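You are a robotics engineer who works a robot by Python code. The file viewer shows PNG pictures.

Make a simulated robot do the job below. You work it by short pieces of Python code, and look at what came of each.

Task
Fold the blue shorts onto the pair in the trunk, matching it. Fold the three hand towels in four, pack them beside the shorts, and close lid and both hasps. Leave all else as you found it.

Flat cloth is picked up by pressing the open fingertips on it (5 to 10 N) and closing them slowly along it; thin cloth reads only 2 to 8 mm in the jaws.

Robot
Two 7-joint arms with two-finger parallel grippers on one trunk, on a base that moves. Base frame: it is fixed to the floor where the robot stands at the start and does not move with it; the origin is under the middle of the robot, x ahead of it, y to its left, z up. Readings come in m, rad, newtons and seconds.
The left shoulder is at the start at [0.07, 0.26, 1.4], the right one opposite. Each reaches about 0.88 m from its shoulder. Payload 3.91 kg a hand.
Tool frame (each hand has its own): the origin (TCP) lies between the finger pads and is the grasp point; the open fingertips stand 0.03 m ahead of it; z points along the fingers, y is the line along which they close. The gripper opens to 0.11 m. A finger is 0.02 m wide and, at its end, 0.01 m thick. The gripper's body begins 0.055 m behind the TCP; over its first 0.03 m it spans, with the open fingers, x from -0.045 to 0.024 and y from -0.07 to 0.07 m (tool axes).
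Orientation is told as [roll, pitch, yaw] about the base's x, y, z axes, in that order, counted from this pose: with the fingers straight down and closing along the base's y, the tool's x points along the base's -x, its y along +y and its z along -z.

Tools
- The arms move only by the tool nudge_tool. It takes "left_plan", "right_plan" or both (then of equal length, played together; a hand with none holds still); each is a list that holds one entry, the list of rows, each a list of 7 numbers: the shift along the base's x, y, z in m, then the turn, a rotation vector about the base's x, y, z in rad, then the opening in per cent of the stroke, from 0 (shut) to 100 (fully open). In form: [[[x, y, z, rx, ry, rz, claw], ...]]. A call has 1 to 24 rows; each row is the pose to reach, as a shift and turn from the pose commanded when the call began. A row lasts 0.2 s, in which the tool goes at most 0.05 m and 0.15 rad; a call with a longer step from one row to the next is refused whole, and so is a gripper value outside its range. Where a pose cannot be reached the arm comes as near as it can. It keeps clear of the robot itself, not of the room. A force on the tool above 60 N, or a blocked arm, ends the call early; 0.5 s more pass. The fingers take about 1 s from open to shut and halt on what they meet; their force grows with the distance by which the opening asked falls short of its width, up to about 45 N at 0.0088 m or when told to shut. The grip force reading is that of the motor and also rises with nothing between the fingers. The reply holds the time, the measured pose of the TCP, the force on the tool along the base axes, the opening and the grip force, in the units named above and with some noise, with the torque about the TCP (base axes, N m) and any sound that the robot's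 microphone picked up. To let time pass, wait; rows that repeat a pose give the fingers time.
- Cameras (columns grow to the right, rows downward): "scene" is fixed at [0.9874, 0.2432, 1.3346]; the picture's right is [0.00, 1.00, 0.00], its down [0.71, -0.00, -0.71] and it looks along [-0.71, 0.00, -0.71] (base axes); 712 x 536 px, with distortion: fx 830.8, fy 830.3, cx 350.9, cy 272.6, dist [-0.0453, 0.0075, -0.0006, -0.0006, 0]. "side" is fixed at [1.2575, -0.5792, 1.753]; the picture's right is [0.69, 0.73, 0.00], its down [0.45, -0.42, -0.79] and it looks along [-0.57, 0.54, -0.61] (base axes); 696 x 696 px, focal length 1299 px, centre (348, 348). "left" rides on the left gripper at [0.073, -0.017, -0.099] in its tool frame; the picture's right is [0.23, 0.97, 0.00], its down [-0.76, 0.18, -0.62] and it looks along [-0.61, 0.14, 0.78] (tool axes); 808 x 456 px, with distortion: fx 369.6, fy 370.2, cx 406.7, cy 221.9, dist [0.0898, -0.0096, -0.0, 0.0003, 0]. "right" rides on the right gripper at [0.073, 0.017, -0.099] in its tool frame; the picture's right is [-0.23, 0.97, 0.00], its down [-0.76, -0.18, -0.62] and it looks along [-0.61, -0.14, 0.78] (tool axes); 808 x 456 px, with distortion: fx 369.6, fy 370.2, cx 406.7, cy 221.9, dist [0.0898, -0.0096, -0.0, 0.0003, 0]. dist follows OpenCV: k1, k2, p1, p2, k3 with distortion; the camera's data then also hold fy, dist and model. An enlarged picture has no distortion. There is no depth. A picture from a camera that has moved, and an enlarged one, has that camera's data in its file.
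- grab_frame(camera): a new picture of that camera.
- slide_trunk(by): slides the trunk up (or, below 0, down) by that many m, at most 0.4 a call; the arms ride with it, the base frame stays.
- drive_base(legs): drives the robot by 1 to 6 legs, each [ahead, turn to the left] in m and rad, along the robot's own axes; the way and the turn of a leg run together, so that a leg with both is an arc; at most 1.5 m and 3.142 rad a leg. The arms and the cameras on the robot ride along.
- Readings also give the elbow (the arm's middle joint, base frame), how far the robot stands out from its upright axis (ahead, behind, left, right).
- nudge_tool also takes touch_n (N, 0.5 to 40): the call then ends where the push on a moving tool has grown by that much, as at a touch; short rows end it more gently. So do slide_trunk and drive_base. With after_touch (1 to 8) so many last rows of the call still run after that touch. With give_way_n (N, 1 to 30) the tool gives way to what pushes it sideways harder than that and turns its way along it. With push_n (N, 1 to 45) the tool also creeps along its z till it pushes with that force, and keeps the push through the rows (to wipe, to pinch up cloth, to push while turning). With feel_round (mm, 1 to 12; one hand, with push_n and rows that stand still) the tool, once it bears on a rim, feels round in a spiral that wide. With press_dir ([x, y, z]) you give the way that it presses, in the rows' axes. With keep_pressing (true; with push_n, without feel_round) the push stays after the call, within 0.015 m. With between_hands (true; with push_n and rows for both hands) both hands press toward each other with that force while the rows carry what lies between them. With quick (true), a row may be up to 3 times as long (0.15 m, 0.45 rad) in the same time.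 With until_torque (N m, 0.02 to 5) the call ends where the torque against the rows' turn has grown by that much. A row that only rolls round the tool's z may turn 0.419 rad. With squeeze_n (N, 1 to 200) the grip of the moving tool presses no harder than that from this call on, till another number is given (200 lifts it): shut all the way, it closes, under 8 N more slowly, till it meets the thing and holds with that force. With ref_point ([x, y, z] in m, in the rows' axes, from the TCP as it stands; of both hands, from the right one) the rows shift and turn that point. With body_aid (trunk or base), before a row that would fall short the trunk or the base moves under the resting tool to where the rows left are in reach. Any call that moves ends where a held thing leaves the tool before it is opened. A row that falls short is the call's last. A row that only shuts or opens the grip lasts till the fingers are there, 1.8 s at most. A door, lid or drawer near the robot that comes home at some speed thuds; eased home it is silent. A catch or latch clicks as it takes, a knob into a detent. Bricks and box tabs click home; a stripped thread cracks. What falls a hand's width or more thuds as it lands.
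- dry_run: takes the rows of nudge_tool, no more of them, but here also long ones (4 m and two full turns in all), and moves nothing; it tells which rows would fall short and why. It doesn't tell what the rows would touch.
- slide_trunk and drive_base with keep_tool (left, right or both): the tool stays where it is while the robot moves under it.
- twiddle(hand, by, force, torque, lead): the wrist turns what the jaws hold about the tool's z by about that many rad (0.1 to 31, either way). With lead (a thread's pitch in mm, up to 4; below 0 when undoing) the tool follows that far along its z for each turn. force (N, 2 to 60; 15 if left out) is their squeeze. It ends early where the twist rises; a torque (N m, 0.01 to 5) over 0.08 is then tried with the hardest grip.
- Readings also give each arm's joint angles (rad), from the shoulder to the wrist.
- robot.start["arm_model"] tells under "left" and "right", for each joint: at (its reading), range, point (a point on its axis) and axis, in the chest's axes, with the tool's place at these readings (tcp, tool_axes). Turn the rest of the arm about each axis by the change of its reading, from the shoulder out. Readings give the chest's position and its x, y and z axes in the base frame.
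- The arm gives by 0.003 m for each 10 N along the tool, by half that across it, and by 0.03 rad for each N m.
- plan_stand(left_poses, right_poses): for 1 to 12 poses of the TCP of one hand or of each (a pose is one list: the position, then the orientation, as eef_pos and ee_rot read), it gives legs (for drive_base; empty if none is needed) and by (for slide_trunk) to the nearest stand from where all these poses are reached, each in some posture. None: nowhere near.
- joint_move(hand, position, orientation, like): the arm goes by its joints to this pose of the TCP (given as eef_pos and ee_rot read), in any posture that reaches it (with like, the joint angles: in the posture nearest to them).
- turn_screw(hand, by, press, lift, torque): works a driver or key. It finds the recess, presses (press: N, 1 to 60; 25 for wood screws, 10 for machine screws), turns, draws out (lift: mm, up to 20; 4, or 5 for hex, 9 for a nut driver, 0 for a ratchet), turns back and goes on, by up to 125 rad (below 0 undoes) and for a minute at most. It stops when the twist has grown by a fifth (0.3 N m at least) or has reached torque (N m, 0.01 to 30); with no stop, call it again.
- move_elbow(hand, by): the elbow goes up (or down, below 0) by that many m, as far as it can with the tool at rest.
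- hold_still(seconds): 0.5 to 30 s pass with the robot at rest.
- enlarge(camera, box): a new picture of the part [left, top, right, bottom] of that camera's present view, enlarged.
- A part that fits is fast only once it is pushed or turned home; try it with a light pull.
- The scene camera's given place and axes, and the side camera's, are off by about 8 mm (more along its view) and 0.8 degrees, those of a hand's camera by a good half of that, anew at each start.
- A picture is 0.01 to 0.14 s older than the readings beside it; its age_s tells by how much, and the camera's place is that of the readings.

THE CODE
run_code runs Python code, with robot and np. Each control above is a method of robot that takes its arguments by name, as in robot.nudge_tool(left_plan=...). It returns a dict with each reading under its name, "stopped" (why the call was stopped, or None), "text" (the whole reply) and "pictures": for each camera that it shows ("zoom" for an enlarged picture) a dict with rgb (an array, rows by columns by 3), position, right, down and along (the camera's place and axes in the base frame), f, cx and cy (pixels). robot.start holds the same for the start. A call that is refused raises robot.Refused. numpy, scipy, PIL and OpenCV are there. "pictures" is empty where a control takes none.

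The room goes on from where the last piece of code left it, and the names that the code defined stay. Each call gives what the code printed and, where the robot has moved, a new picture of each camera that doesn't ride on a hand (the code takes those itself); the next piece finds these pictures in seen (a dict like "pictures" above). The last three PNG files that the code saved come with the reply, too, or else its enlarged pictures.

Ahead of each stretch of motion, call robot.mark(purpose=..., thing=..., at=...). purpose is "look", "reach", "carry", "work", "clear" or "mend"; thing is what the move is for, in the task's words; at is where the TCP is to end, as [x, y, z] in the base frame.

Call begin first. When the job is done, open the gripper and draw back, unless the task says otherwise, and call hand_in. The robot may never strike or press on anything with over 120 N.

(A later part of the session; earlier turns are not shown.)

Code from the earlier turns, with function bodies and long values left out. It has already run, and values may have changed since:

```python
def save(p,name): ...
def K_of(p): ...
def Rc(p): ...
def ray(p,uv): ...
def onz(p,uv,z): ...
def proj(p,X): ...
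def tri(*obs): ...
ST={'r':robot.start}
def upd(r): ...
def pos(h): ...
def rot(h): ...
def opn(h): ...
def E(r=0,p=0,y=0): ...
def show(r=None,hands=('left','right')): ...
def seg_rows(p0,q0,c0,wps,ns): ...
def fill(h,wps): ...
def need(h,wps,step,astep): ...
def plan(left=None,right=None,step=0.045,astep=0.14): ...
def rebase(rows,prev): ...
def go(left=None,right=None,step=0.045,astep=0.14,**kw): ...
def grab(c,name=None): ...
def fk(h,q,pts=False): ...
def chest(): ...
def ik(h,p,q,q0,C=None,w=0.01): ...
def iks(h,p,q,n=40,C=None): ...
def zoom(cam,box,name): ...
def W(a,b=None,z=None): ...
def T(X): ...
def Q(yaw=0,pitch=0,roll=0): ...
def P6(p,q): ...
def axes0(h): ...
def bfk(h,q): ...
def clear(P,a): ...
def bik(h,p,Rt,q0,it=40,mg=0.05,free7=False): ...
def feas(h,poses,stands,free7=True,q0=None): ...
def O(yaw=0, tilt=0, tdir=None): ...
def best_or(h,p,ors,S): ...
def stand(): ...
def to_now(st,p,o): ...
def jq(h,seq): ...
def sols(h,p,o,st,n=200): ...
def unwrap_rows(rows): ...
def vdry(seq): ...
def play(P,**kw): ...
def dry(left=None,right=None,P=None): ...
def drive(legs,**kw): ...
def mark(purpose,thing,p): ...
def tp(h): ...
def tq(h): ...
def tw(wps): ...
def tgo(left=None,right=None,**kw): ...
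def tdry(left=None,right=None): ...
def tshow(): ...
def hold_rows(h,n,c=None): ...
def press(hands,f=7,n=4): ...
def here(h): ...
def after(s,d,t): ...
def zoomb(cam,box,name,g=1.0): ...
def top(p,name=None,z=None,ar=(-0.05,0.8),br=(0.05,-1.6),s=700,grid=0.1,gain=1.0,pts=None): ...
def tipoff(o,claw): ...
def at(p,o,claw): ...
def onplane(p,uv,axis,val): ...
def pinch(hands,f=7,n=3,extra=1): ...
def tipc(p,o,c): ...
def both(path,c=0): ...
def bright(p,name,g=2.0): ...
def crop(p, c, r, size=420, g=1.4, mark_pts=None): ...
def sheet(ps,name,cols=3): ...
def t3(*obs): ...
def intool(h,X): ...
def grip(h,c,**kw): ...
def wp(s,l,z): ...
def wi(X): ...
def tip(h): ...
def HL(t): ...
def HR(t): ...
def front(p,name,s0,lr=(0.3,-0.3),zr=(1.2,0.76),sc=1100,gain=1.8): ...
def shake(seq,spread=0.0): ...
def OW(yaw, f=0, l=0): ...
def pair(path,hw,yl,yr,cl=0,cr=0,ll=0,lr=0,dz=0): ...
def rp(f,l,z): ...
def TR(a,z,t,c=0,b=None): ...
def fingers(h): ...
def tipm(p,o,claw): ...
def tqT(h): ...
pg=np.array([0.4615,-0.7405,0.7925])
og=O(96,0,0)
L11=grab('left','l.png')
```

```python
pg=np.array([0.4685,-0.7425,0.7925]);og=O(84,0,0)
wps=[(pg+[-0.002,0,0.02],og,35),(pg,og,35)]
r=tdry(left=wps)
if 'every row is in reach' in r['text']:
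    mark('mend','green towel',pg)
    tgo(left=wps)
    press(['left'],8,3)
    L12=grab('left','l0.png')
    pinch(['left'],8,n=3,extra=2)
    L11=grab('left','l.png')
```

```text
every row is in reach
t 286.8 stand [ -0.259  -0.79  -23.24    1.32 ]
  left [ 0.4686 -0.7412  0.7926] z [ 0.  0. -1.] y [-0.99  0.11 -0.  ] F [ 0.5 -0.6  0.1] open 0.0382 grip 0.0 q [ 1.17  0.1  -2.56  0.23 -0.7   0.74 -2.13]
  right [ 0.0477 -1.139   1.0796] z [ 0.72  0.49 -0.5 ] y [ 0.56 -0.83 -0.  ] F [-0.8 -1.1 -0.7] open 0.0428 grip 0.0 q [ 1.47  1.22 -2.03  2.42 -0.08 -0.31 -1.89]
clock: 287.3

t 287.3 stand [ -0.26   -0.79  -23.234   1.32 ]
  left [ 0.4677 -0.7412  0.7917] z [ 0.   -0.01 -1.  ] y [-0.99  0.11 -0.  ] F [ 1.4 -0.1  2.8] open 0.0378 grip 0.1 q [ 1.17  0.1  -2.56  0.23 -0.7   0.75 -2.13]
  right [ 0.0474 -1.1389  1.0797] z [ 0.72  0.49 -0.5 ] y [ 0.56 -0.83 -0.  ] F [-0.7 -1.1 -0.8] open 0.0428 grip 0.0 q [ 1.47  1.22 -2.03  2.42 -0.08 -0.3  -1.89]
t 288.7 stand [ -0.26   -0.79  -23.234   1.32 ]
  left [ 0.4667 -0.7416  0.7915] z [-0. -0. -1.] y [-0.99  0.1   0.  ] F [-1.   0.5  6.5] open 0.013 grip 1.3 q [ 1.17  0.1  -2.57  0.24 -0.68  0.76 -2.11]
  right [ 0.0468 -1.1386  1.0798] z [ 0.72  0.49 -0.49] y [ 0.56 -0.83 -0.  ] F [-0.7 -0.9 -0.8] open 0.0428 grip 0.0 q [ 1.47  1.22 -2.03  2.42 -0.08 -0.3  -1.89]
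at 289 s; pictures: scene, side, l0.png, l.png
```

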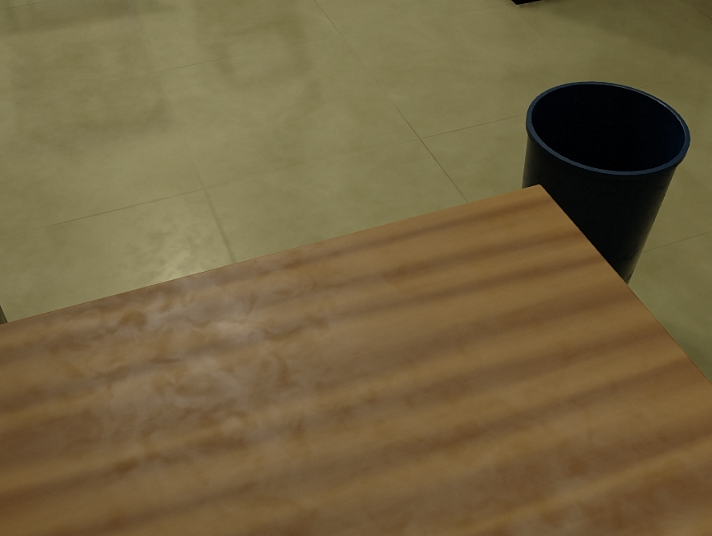

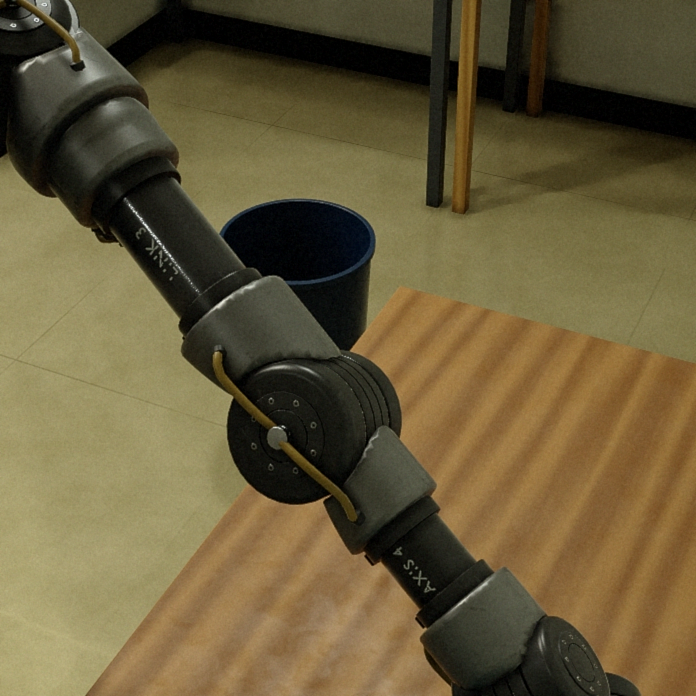

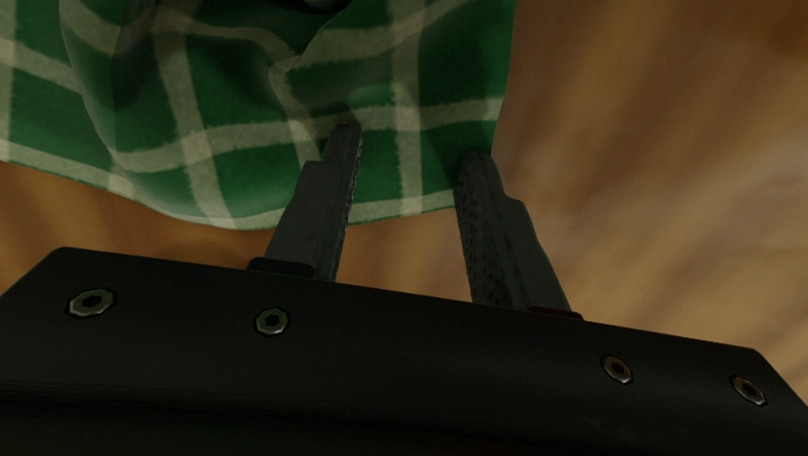

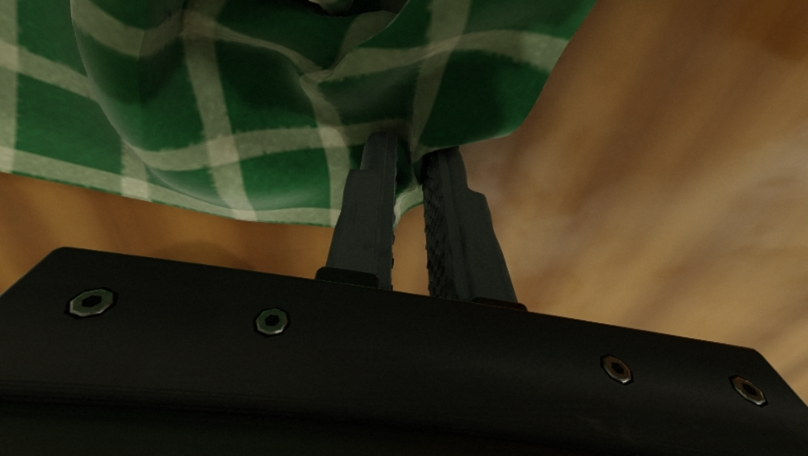

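```python
print(ST['r']['text'][:500])
mark('work','green towel',tp('left'))
r=grip('left',0);print(r['text'][:300])
L11=grab('left','l.png')
```

```text
clock: 288.7
left_eef_pos: [0.9753, -0.0726, 0.7915]
left_ee_rot: [0.002, 0.004, 1.838]
left_ft_force: [-1.1, 0.1, 6.5]
left_mean force: [-0.69, -0.12, 6.65]
left_ft_torque: [-0.02, 0.14, -0.01]
left_opening: 0.013
left_finger_force: 1.3
left_joint angles: [1.166, 0.101, -2.573, 0.236, -0.682, 0.756, -2.11]
left_elbow: [0.733, -0.113, 1.148]
left hand out of reach, approached as far as the arm can: row 2 (row 2: joint 3 at its end (1 is at the shoulder); short by 0.0 m and 0.0 rad)
right_eef_pos
t 289.5 stand [ -0.26   -0.79  -23.234   1.32 ]
  left [ 0.467  -0.7419  0.7917] z [-0. -0. -1.] y [-0.99  0.1  -0.  ] F [ 0.6 -0.1  6.1] open 0.0025 grip 42.8 q [ 1.17  0.1  -2.57  0.24 -0.69  0.75 -2.11]
  right [ 0.0472 -1.1388  1.0797] z [ 0.72  0.49 -0.49] y [ 0.56 -0.83 -0.  ] F [-0.7 -0.9 -0.8] open 0.0428 grip 0.0 q [ 1.47  1.22 -2.03  2.42 -0.08 -0.3  -1.89]
clock: 289.5
left_eef_pos: [0.9757, -0.0728, 0.7917]
left_ee_rot: [0.0, 0.002, 1.838]
left_ft_force: [0.6, 0.1, 6.1]
left_mean force: [-0.16, 0.06, 6.64]
left_ft_torque: [0.0, 0.05, 0.0]
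left_opening: 0.0025
left_finger_force: 42.8
left_joint angles: [1.168, 0.101, -2.566, 0.237, -0.689, 0.749, -2.1
at 290 s; pictures: scene, side, l.png
```

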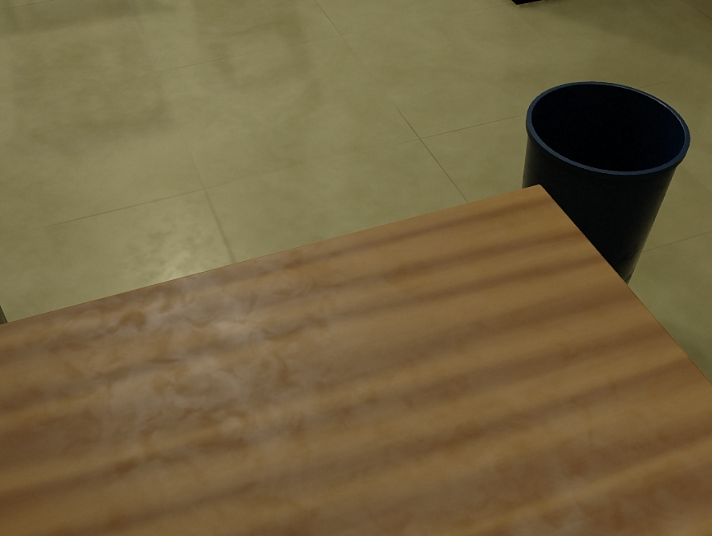

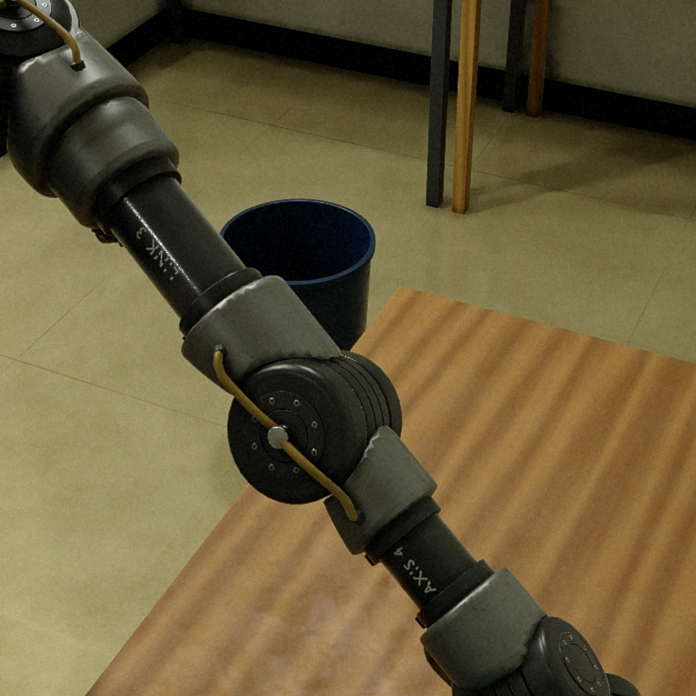

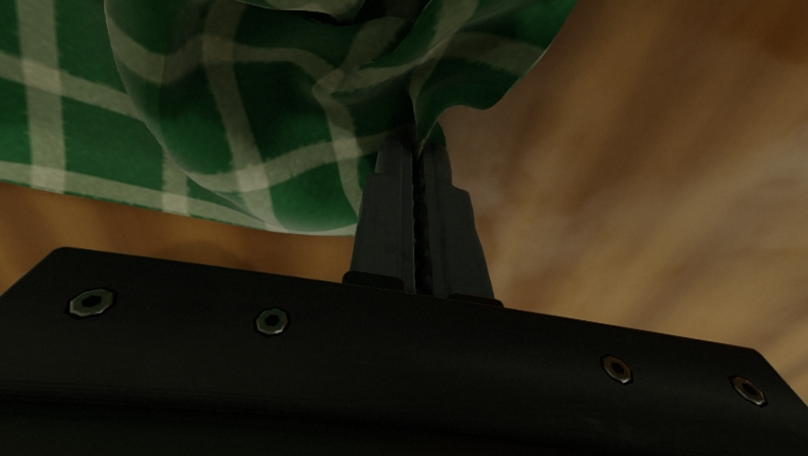

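```python
p0=tp('left')
Lw=[(p0+[-0.01,0,0.05],O(84,3,-60),0),(np.array([0.42,-0.745,1.02]),O(84,12,-70),0),(np.array([0.35,-0.725,1.18]),O(85,20,-80),0),(np.array([0.271,-0.692,1.26]),O(85,25,-85),0)]
tdry(left=Lw)
st=stand()
vdry([(np.array([st[0],st[1],h,st[3]]),{'left':(np.array([0.15,-0.44,1.26]),O(115,25,-55))}) for h in (7,15,25,35)])
```

```text
every row is in reach
every row is in reach
at 290 s; pictures: scene, side
```

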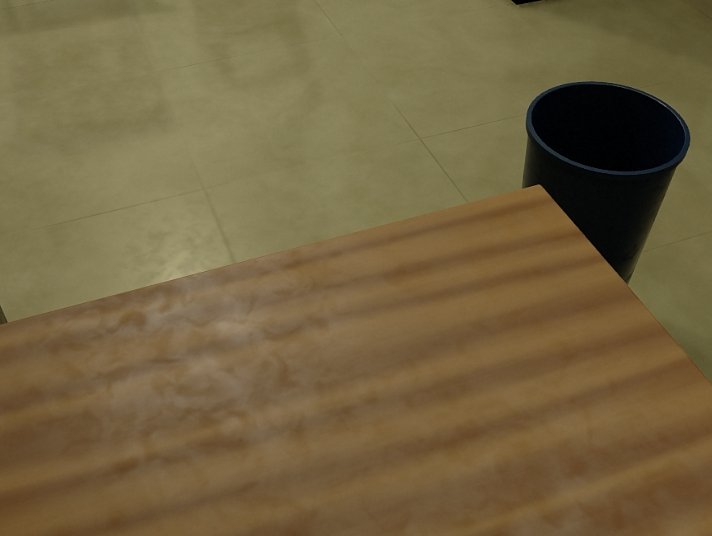

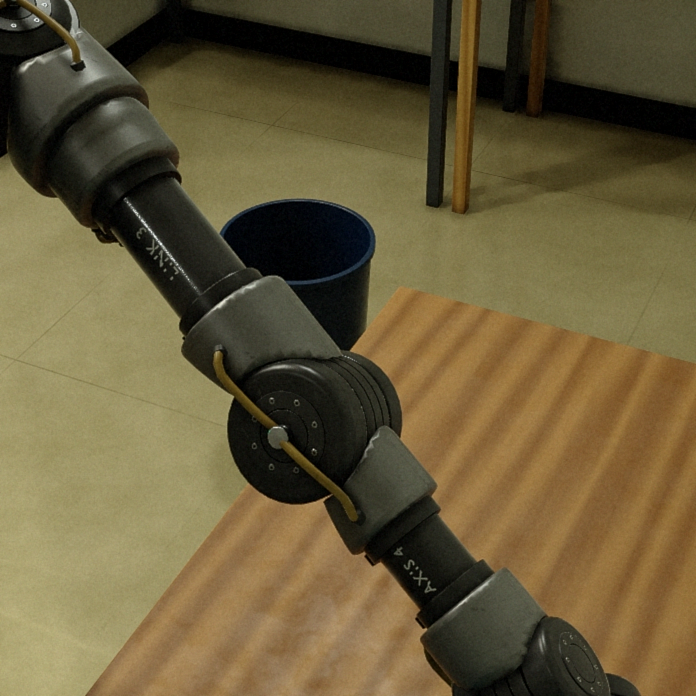

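```python
mark('carry','green towel',(0.15,-0.44,1.26))
r=tgo(left=Lw)
if not r['stopped'] and opn('left')>0.0005:
    drive([(0,30)])
    drive([(0,35-stand()[2])],keep_tool='left')
tshow()
L13=grab('left','l.png');R13=grab('right','r.png')
```

```text
t 292.8 stand [ -0.259  -0.79  -23.24    1.321]
  left [ 0.2708 -0.6905  1.2563] z [ 0.04 -0.42 -0.91] y [-0.99  0.07 -0.07] F [-0.2 -0.7 -0.3] open 0.0022 grip 43.2 q [ 2.17  1.07 -1.68  2.17 -1.29  0.44 -1.58]
  right [ 0.0475 -1.1386  1.0797] z [ 0.72  0.49 -0.49] y [ 0.56 -0.83 -0.  ] F [-0.9 -1.4 -1.1] open 0.0428 grip 0.1 q [ 1.47  1.22 -2.03  2.41 -0.08 -0.3  -1.89]
drive None [-0.2592 -0.7889  6.4131  1.3206]
drive None [-0.2589 -0.7899 34.7571  1.3207]
t 300.1 stand [-0.259 -0.79  34.757  1.321]
  left [ 0.1551 -0.4444  1.2551] z [ 0.24 -0.34 -0.91] y [-0.9  -0.43 -0.07] F [ 0.5  0.4 -0.4] open 0.0022 grip 42.6 q [ 2.01  0.36 -1.67  1.63 -1.13  0.51 -1.86]
  right [ 0.1999 -0.7151  1.0797] z [-0.03  0.87 -0.5 ] y [ 1.    0.04 -0.  ] F [ 0.5 -0.9 -0.7] open 0.0428 grip 0.0 q [ 1.46  1.22 -2.01  2.41 -0.09 -0.3  -1.89]
at 301 s; pictures: scene, side, l.png, r.png
```

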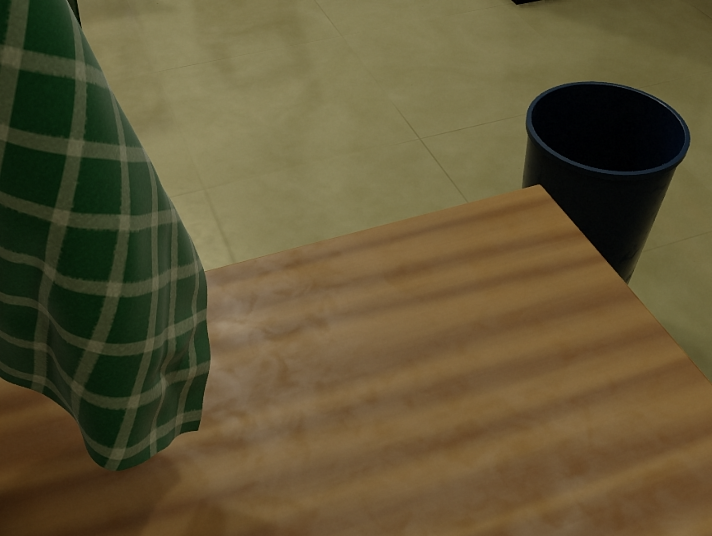

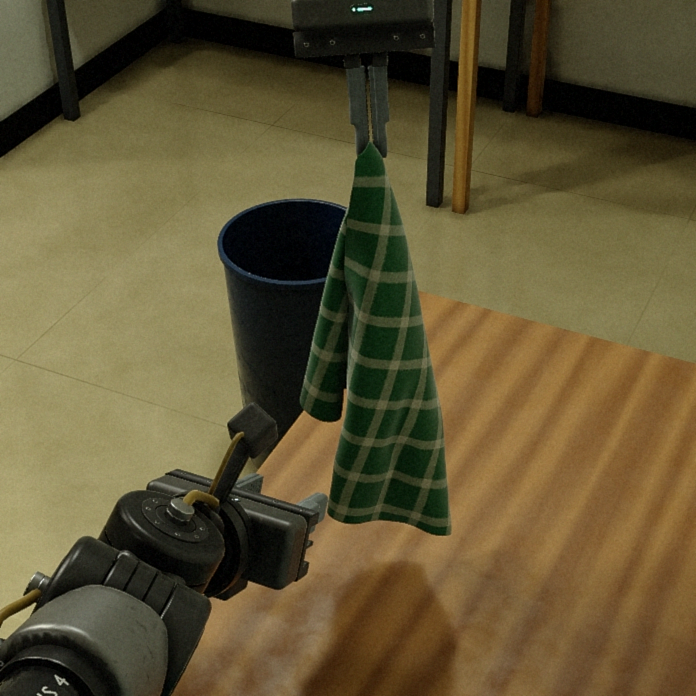

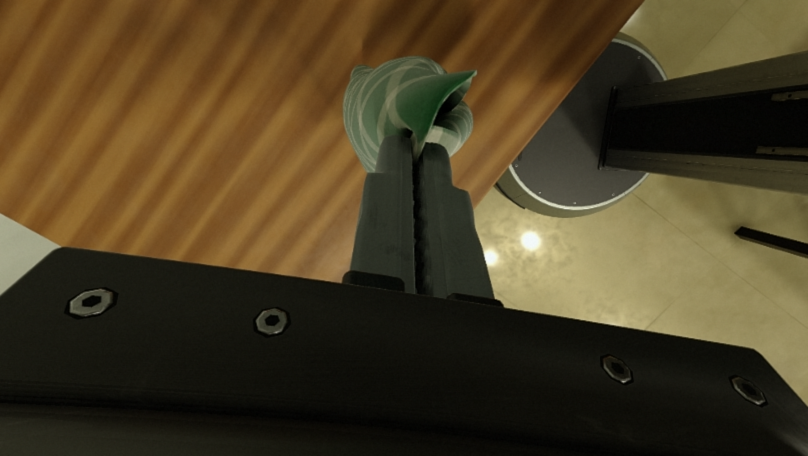

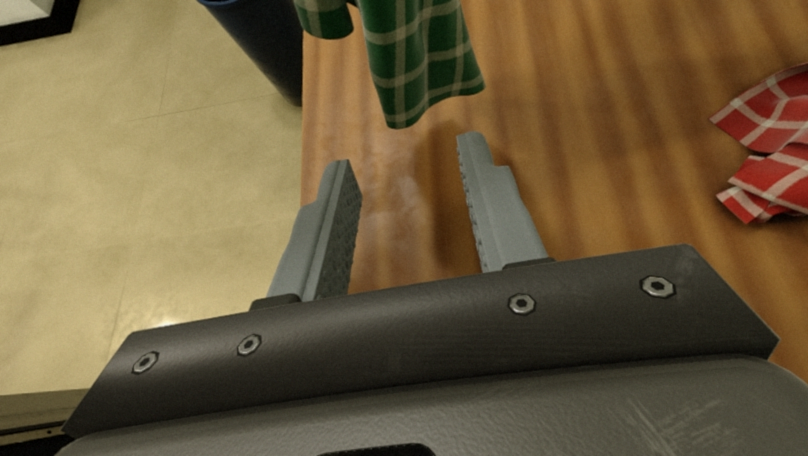

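```python
Zs=zoomb('side',[240,270,520,550],'zs.png',1.9)
Zr=zoomb('right',[270,0,520,141],'zr.png',1.7)
Zc=zoomb('scene',[0,240,300,480],'zc.png',2.2)
S13=seen['side'];C13=seen['scene']
```

```text
at 302 s; pictures: zs.png, zr.png, zc.png
```

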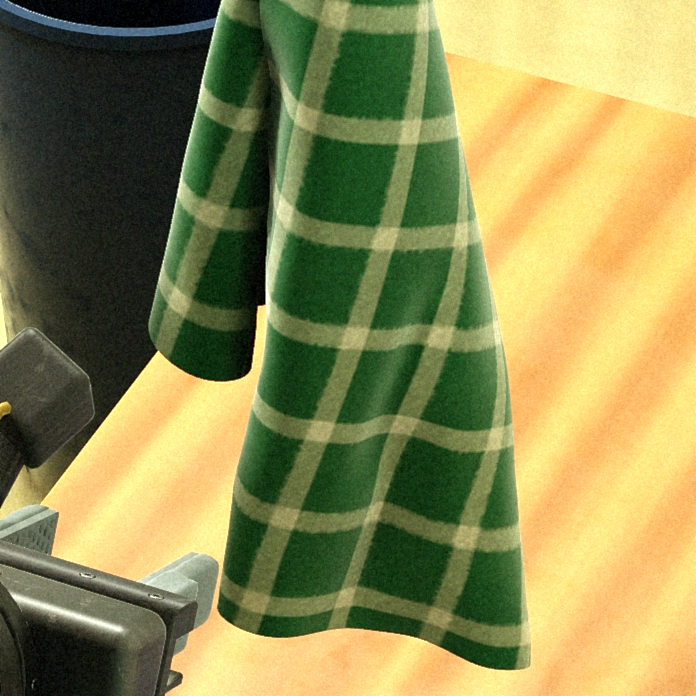

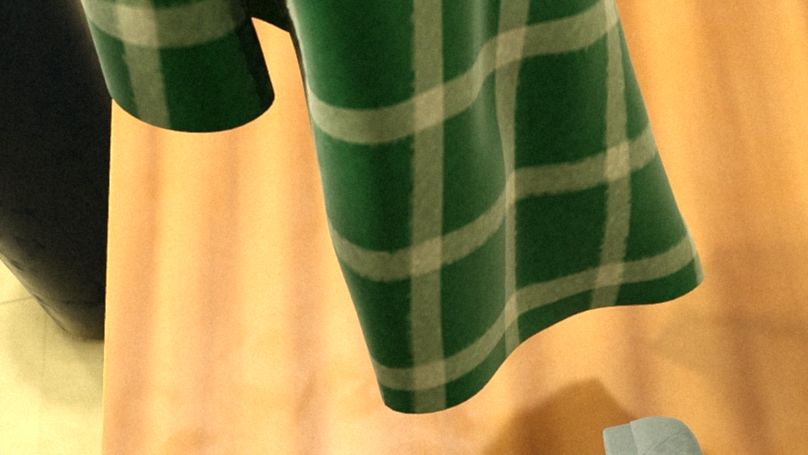

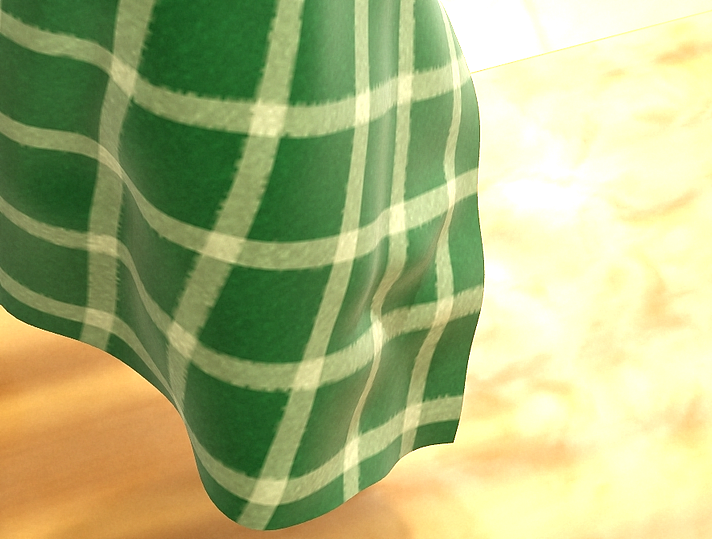

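```python
t3((Zs,(245,628)),(Zr,(430,412)));t3((Zs,(527,665)),(Zc,(258,525)))
print(tip('left'))
tl=np.array([0.175,-0.425,1.235])
Lw=[tipc(tl*0.5+tip('left')*0.5,O(182,22,-35),0),tipc(tl,O(250,18,-10),0)]
tdry(left=Lw)
for ph in (20,45,70):
    tdry(right=[tipc((0.19,-0.44,0.86),O(ph+180,70,ph),40)])
```

```text
[ 0.1657 -0.5293  0.8638] [0.0031, 0.0031]
[ 0.2657 -0.4972  0.8572] [0.0019, 0.0019]
[ 0.1622 -0.4547  1.2278]
every row is in reach
right hand would fall short: row 5, 6, 7 (row 5: joint 5, 7 at its end (1 is at the shoulder); short by 0.045 m and 0.175 rad; another posture of the arm reaches the last pose; with body_aid the robot looks for a place from which the rows are in reach)
every row is in reach
every row is in reach
at 302 s; pictures: scene, side
```

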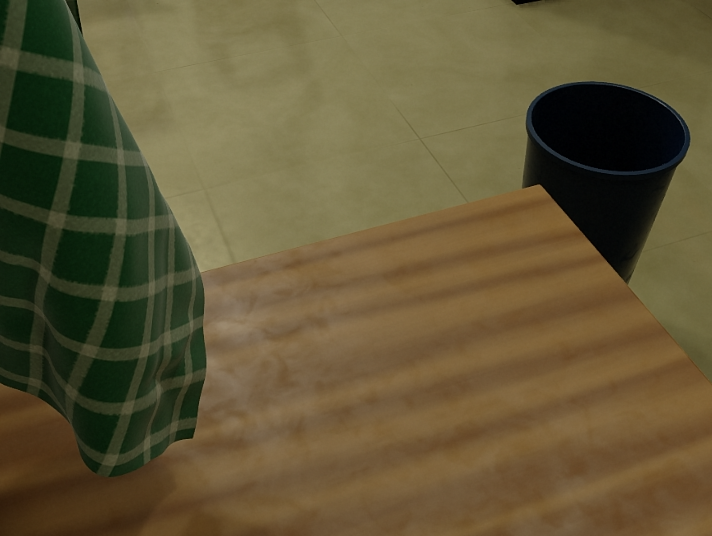

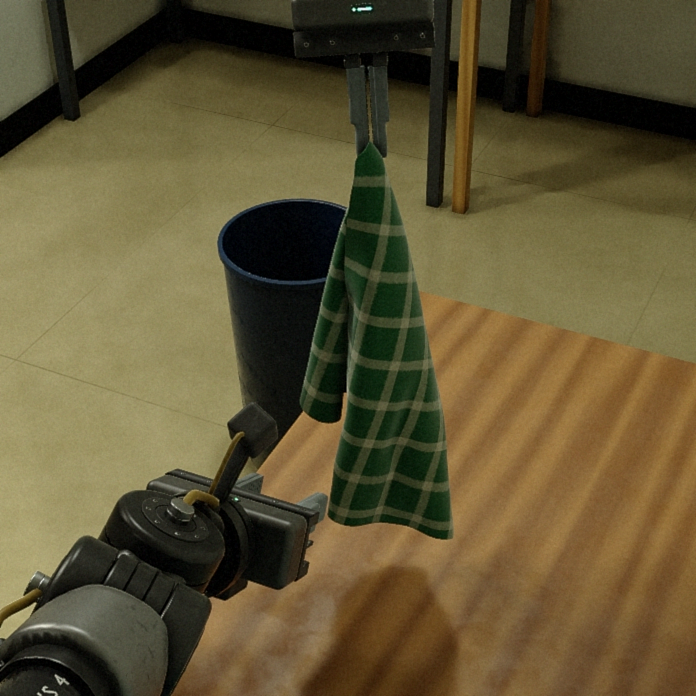

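```python
Lw=[tipc(tl*0.5+tip('left')*0.5,O(188,22,-35),0),tipc(tl,O(260,18,-10),0)]
Rw=[tipc((0.17,-0.66,1.01),O(260,66,80),40),tipc((0.14,-0.62,0.94),O(250,72,70),40)]
r=tdry(left=Lw,right=Rw)
if 'every row' in r['text']:
    mark('reach','green towel',Rw[-1][0])
    tgo(left=Lw,right=Rw,astep=0.13)
    upd(robot.hold_still(seconds=1.0))
    S13=grab('side');C13=grab('scene');R13=grab('right','r.png');L13=grab('left','l.png')
    Zs=zoomb('side',[240,270,520,550],'zs.png',1.9)
```

```text
every row is in reach
t 307.2 stand [-0.259 -0.79  34.732  1.32 ]
  left [ 0.1655 -0.4233  1.2633] z [ 0.3  -0.05 -0.95] y [ 0.94 -0.17  0.31] F [ 0.3  0.4 -0.7] open 0.0022 grip 42.6 q [ 2.12  0.27 -1.75  1.66 -1.22  0.33  0.69]
  right [ 0.1291 -0.6464  0.9494] z [ 0.32  0.89 -0.31] y [ 0.94 -0.34  0.  ] F [ 1.1 -1.3 -0.3] open 0.0428 grip 0.1 q [ 0.56  0.72 -1.85  2.22  0.99 -0.56 -2.79]
at 308 s; pictures: scene, side, r.png, l.png, zs.png
```

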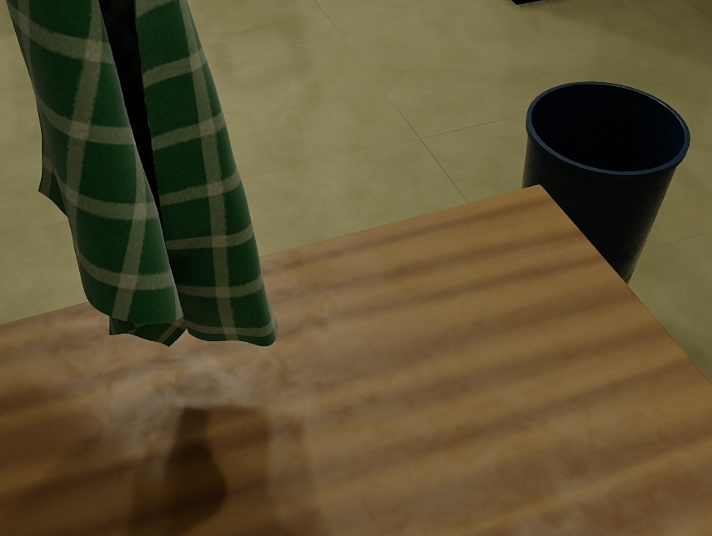

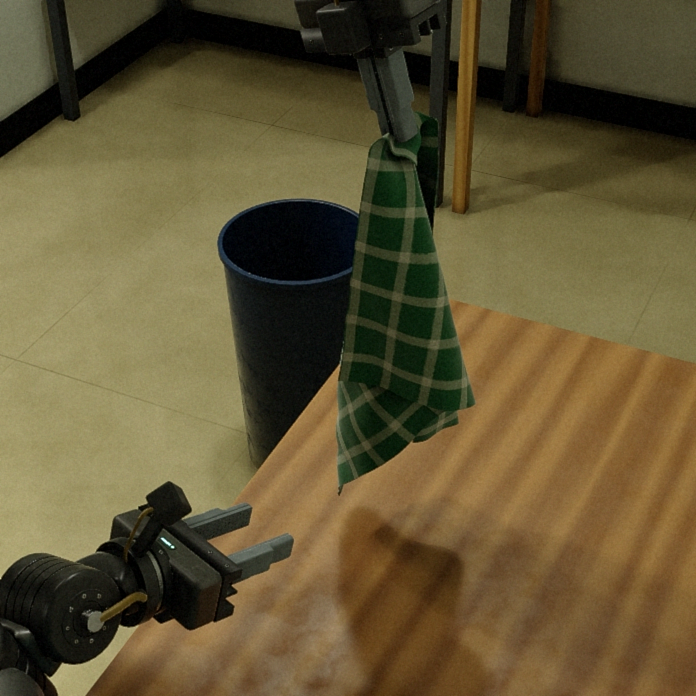

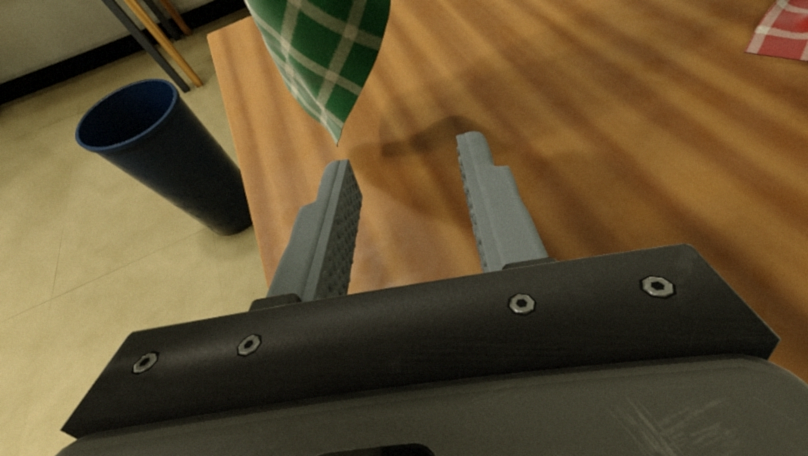

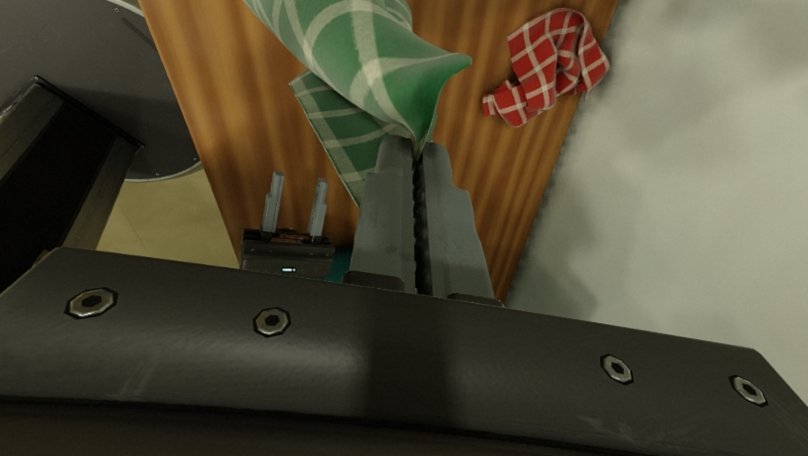

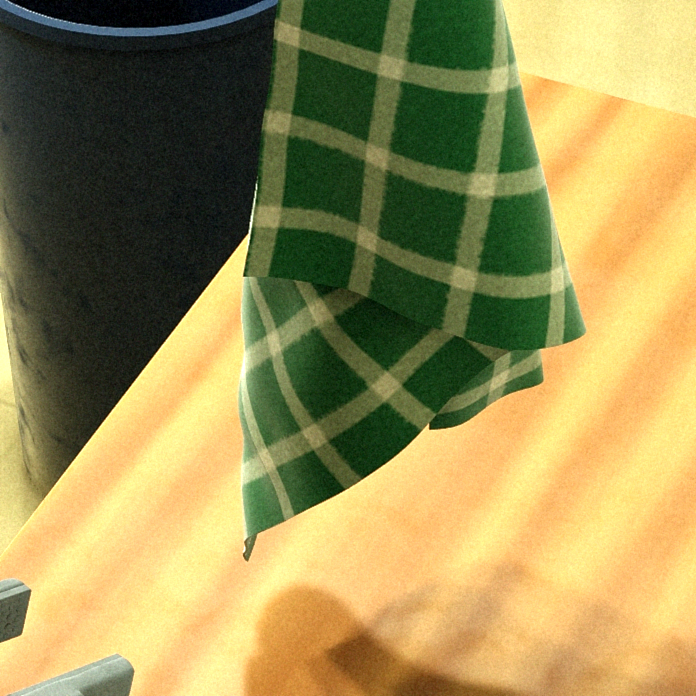

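```python
Zs=zoomb('side',[325,350,485,510],'zs.png',1.9)
Zc=zoomb('scene',[20,160,300,371],'zc.png',2.2)
Zr=zoomb('right',[220,0,480,147],'zr.png',1.7)
```

```text
at 308 s; pictures: zs.png, zc.png, zr.png
```

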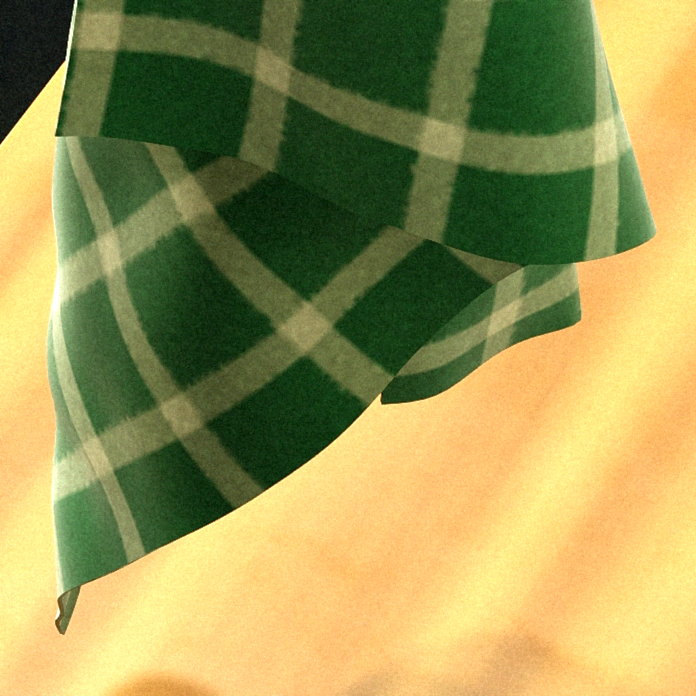

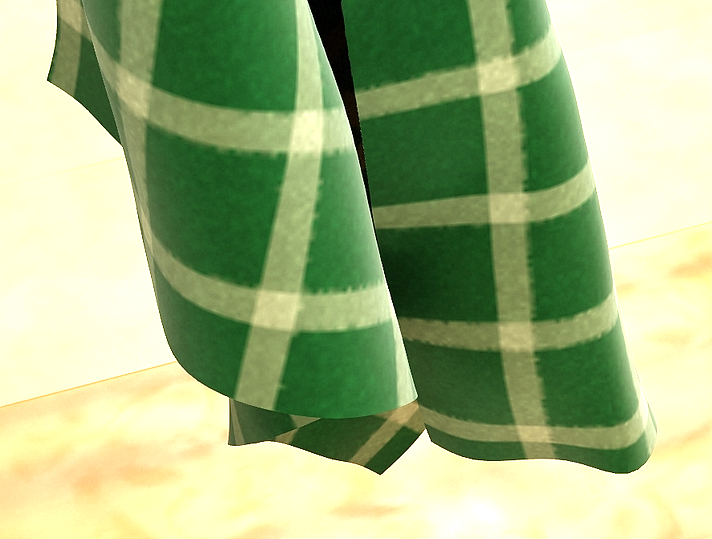

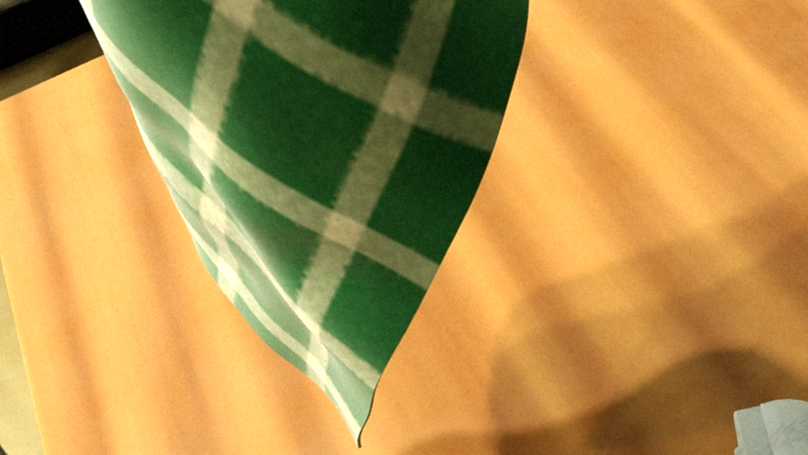

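```python
print('short nb');A=t3((Zs,(56,135)),(Zc,(47,80)),(L13,(290,84)))
print('long nb?');t3((Zs,(581,320)),(Zc,(426,436)));t3((Zs,(581,320)),(Zc,(635,472)));t3((Zs,(383,403)),(Zc,(426,436)));t3((Zs,(383,403)),(Zc,(381,473)))
print('diag');t3((Zs,(62,633)),(Zr,(359,447)));t3((Zs,(62,633)),(Zc,(229,445)))
print('small lobe');t3((Zs,(600,260)),(Zc,(255,405)));t3((Zs,(425,236)),(Zc,(160,290)))
for z in (0.84,0.86,0.88,0.9): 
    X=onz(Zc,(426,436),z);print(T(X),proj(Zs,X))
print('hem next to short nb');t3((Zs,(78,22)),(L13,(300,97)))
Zl=zoomb('left',[250,40,420,230],'zl.png',1.5)
```

```text
short nb
[ 0.1418 -0.4865  0.9978] [0.0021, 0.0043, 0.0037]
long nb?
[ 0.2382 -0.4252  0.9367] [0.0048, 0.0048]
[ 0.2203 -0.3689  0.8824] [0.0023, 0.0023]
[ 0.1918 -0.4209  0.8883] [0.0027, 0.0027]
[ 0.2    -0.4339  0.8954] [0.0028, 0.0028]
diag
[ 0.1164 -0.432   0.7977] [0.0055, 0.0055]
[ 0.1355 -0.4759  0.8431] [0.0051, 0.0051]
small lobe
[ 0.2553 -0.4609  0.9847] [0.002, 0.002]
[ 0.2209 -0.4754  0.9918] [0.0036, 0.0036]
[ 0.1447 -0.4164  0.84  ] [195.6168 475.6045]
[ 0.1628 -0.4178  0.86  ] [264.4573 438.9634]
[ 0.1809 -0.4193  0.88  ] [335.3563 401.2265]
[ 0.199  -0.4207  0.9   ] [408.4076 362.3441]
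hem next to short nb
[ 0.1474 -0.4836  1.0253] [0.0009, 0.0009]
at 308 s; pictures: zl.png
```

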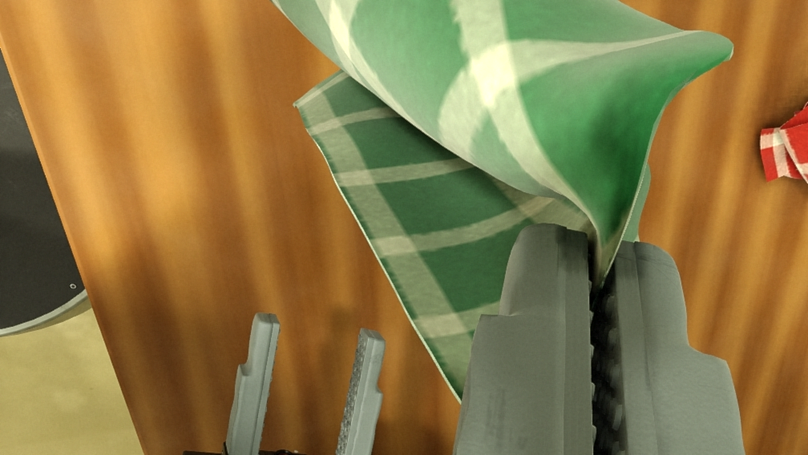

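```python
import time
def robrel(p):
    s=stand();a=np.radians(s[2]);d=np.array(p[:2])-s[:2];return np.array([d[0]*np.cos(a)+d[1]*np.sin(a),-d[0]*np.sin(a)+d[1]*np.cos(a)])
for tl in ([0.175,-0.425,1.235],[0.2,-0.38,1.235]):
  print(tl,robrel(tl))
  for ps,ti in ((65,50),(50,60),(35,60),(80,50),(65,35)):
    print(ps,ti,end=' ')
    tdry(left=[tipc(tl,O(180,20,10),0),tipc(tl,O(110,ti*0.6,ps-10),0),tipc(tl,O(ps,ti,ps),0)])
  for ps,ti in ((320,60),(350,60),(380,60),(400,60)):
    print(ps,ti,end=' ')
    tdry(left=[tipc(tl,O((260+ps)/2,40,(350+ps)/2),0),tipc(tl,O(ps,ti,ps),0)])
```

```text
[0.175, -0.425, 1.235] [0.5644 0.0523]
65 50 every row is in reach
50 60 every row is in reach
35 60 every row is in reach
80 50 left hand would fall short: row 18, 19 (row 18: the arm would meet the robot's body; short by 0.003 m and 0.227 rad; no clear posture reaches the last pose from here; it does with the tool turned by [-0.157, -0.157, -0.14] rad about the base axes; with body_aid the robot looks for a place from which the rows are in reach)
65 35 every row is in reach
320 60 every row is in reach
350 60 every row is in reach
380 60 left hand would fall short: row 11, 12 (row 11: joint 5, 7 at its end (1 is at the shoulder); short by 0.002 m and 0.07 rad; another posture of the arm reaches the last pose; with body_aid the robot looks for a place from which the rows are in reach)
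400 60 left hand would fall short: row 11, 12, 13 (row 11: joint 5, 7 at its end (1 is at the shoulder); short by 0.004 m and 0.227 rad; another posture of the arm reaches the last pose; with body_aid the robot looks for a place from which the rows are in reach)
[0.2, -0.38, 1.235] [0.6106 0.075 ]
65 50 every row is in reach
50 60 every row is in reach
35 60 every row is in reach
80 50 left hand would fall short: row 19 (row 19: the arm would meet the robot's body; short by 0.003 m and 0.175 rad; no clear posture reaches the last pose from here; it does with the base -0.1 m ahead and 0.0 to the left and the trunk moved by -0.15; it does with the tool turned by [0.035, -0.157, -0.209] rad about the base axes; with body_aid the robot looks for a place from which the rows are in reach)
65 35 every row is in reach
320 60 every row is in reach
350 60 every row is in reach
380 60 every row is in reach
400 60 left hand would fall short: row 12, 13 (row 12: joint 5, 7 at its end (1 is at the shoulder); short by 0.004 m and 0.244 rad; another posture of the arm reaches the last pose; with body_aid the robot looks for a place from which the rows are in reach)
at 308 s; pictures: scene, side
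```

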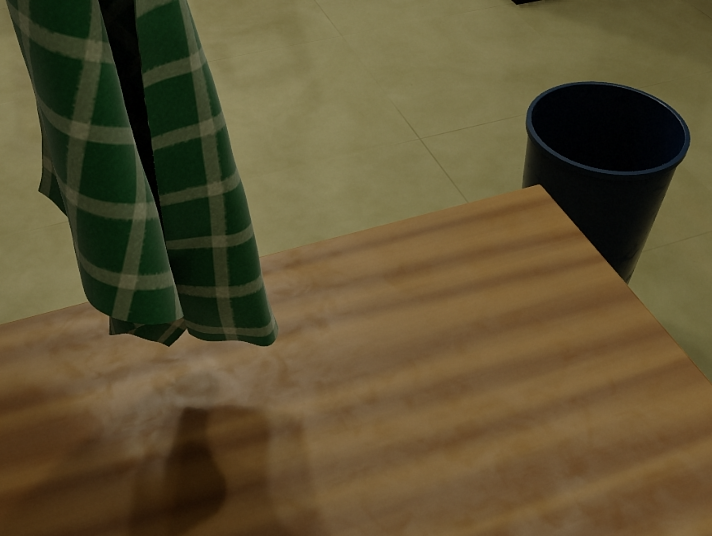

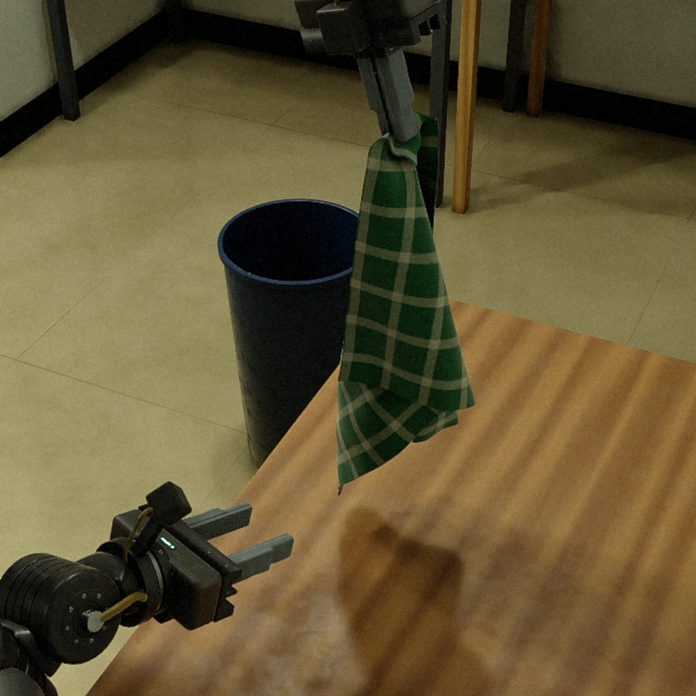

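```python
tshow()
tl=np.array([0.185,-0.41,1.235])
Lw=[tipc(tl,O(180,20,10),0),tipc(tl,O(110,36,40),0),tipc(tl,O(52,60,52),0)]
r=tdry(left=Lw)
if 'every row' in r['text']:
    mark('mend','green towel',Lw[-1][0])
    tgo(left=Lw,astep=0.145)
    upd(robot.hold_still(seconds=1.0))
    S13=grab('side');C13=grab('scene');R13=grab('right','r.png');L13=grab('left','l.png')
    Zs=zoomb('side',[260,270,540,550],'zs.png',1.9)
```

```text
t 308.3 stand [-0.259 -0.79  34.732  1.32 ]
  left [ 0.1655 -0.4233  1.2633] z [ 0.3  -0.05 -0.95] y [ 0.94 -0.17  0.31] F [ 0.3  0.4 -0.8] open 0.0022 grip 42.9 q [ 2.12  0.27 -1.75  1.66 -1.22  0.33  0.69]
  right [ 0.1294 -0.6464  0.9493] z [ 0.32  0.89 -0.31] y [ 0.94 -0.34  0.  ] F [ 1.1 -1.2 -0.3] open 0.0428 grip 0.1 q [ 0.57  0.72 -1.85  2.21  0.99 -0.56 -2.79]
every row is in reach
t 315.0 stand [-0.259 -0.79  34.736  1.32 ]
  left [ 0.1692 -0.4308  1.2505] z [ 0.53  0.69 -0.5 ] y [-0.79  0.61 -0.  ] F [0.3 0.2 0. ] open 0.0022 grip 42.7 q [ 2.36 -0.28 -2.17  1.97 -1.37 -0.25 -2.26]
  right [ 0.1293 -0.6463  0.9493] z [ 0.32  0.89 -0.31] y [ 0.94 -0.34  0.  ] F [ 0.8 -1.1 -0.5] open 0.0428 grip 0.0 q [ 0.57  0.72 -1.85  2.21  0.99 -0.56 -2.79]
at 317 s; pictures: scene, side, r.png, l.png, zs.png
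```

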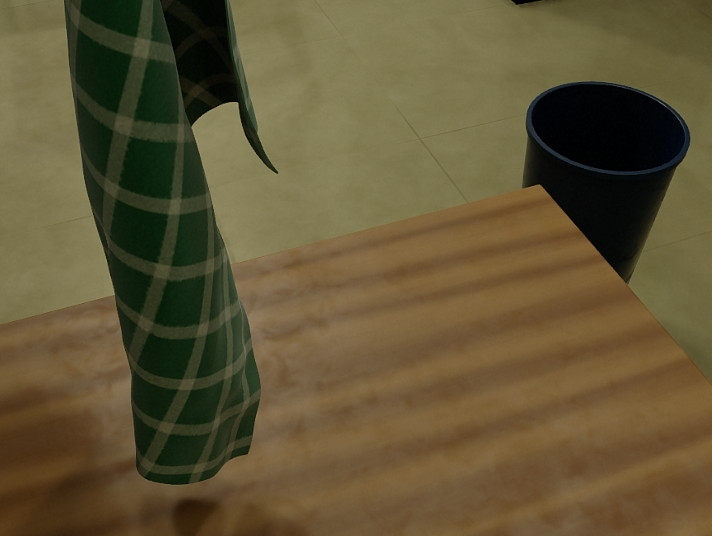

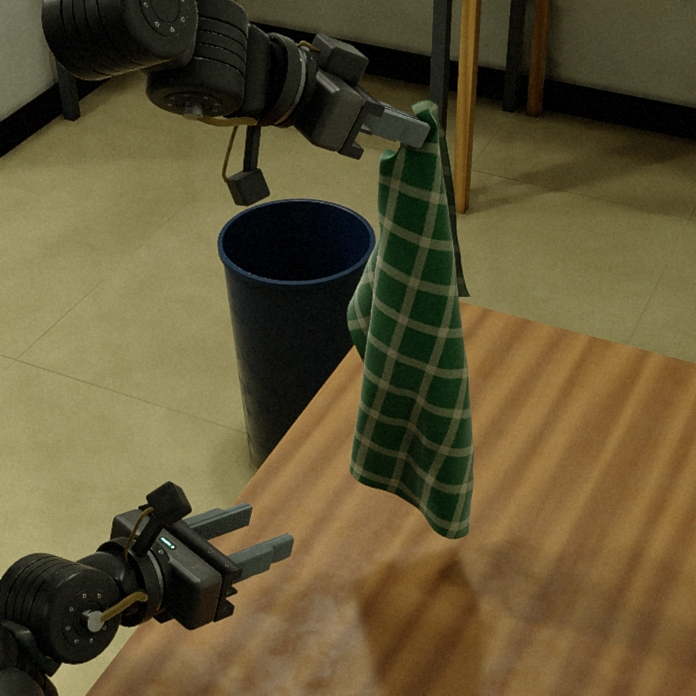

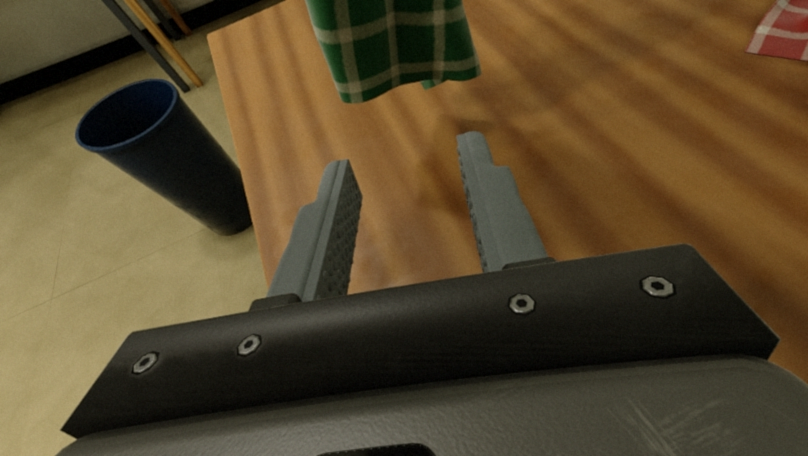

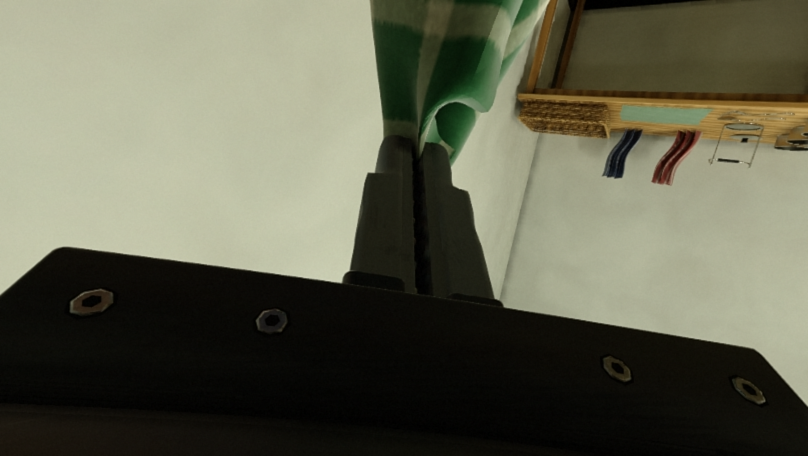

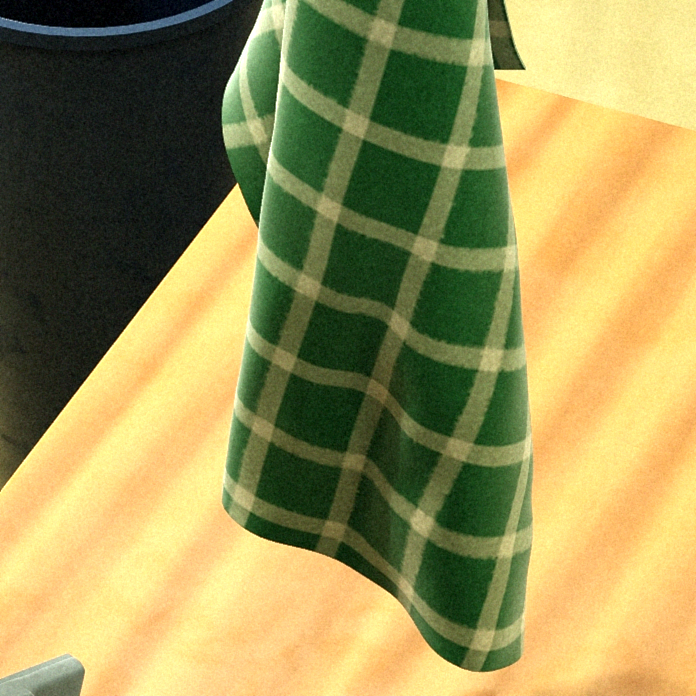

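```python
Zr=zoomb('right',[290,0,500,119],'zr.png',1.7)
Zc=zoomb('scene',[80,330,300,496],'zc.png',2.2)
Zt=zoomb('side',[320,80,500,260],'zt.png',1.9)
```

```text
at 319 s; pictures: zr.png, zc.png, zt.png
```

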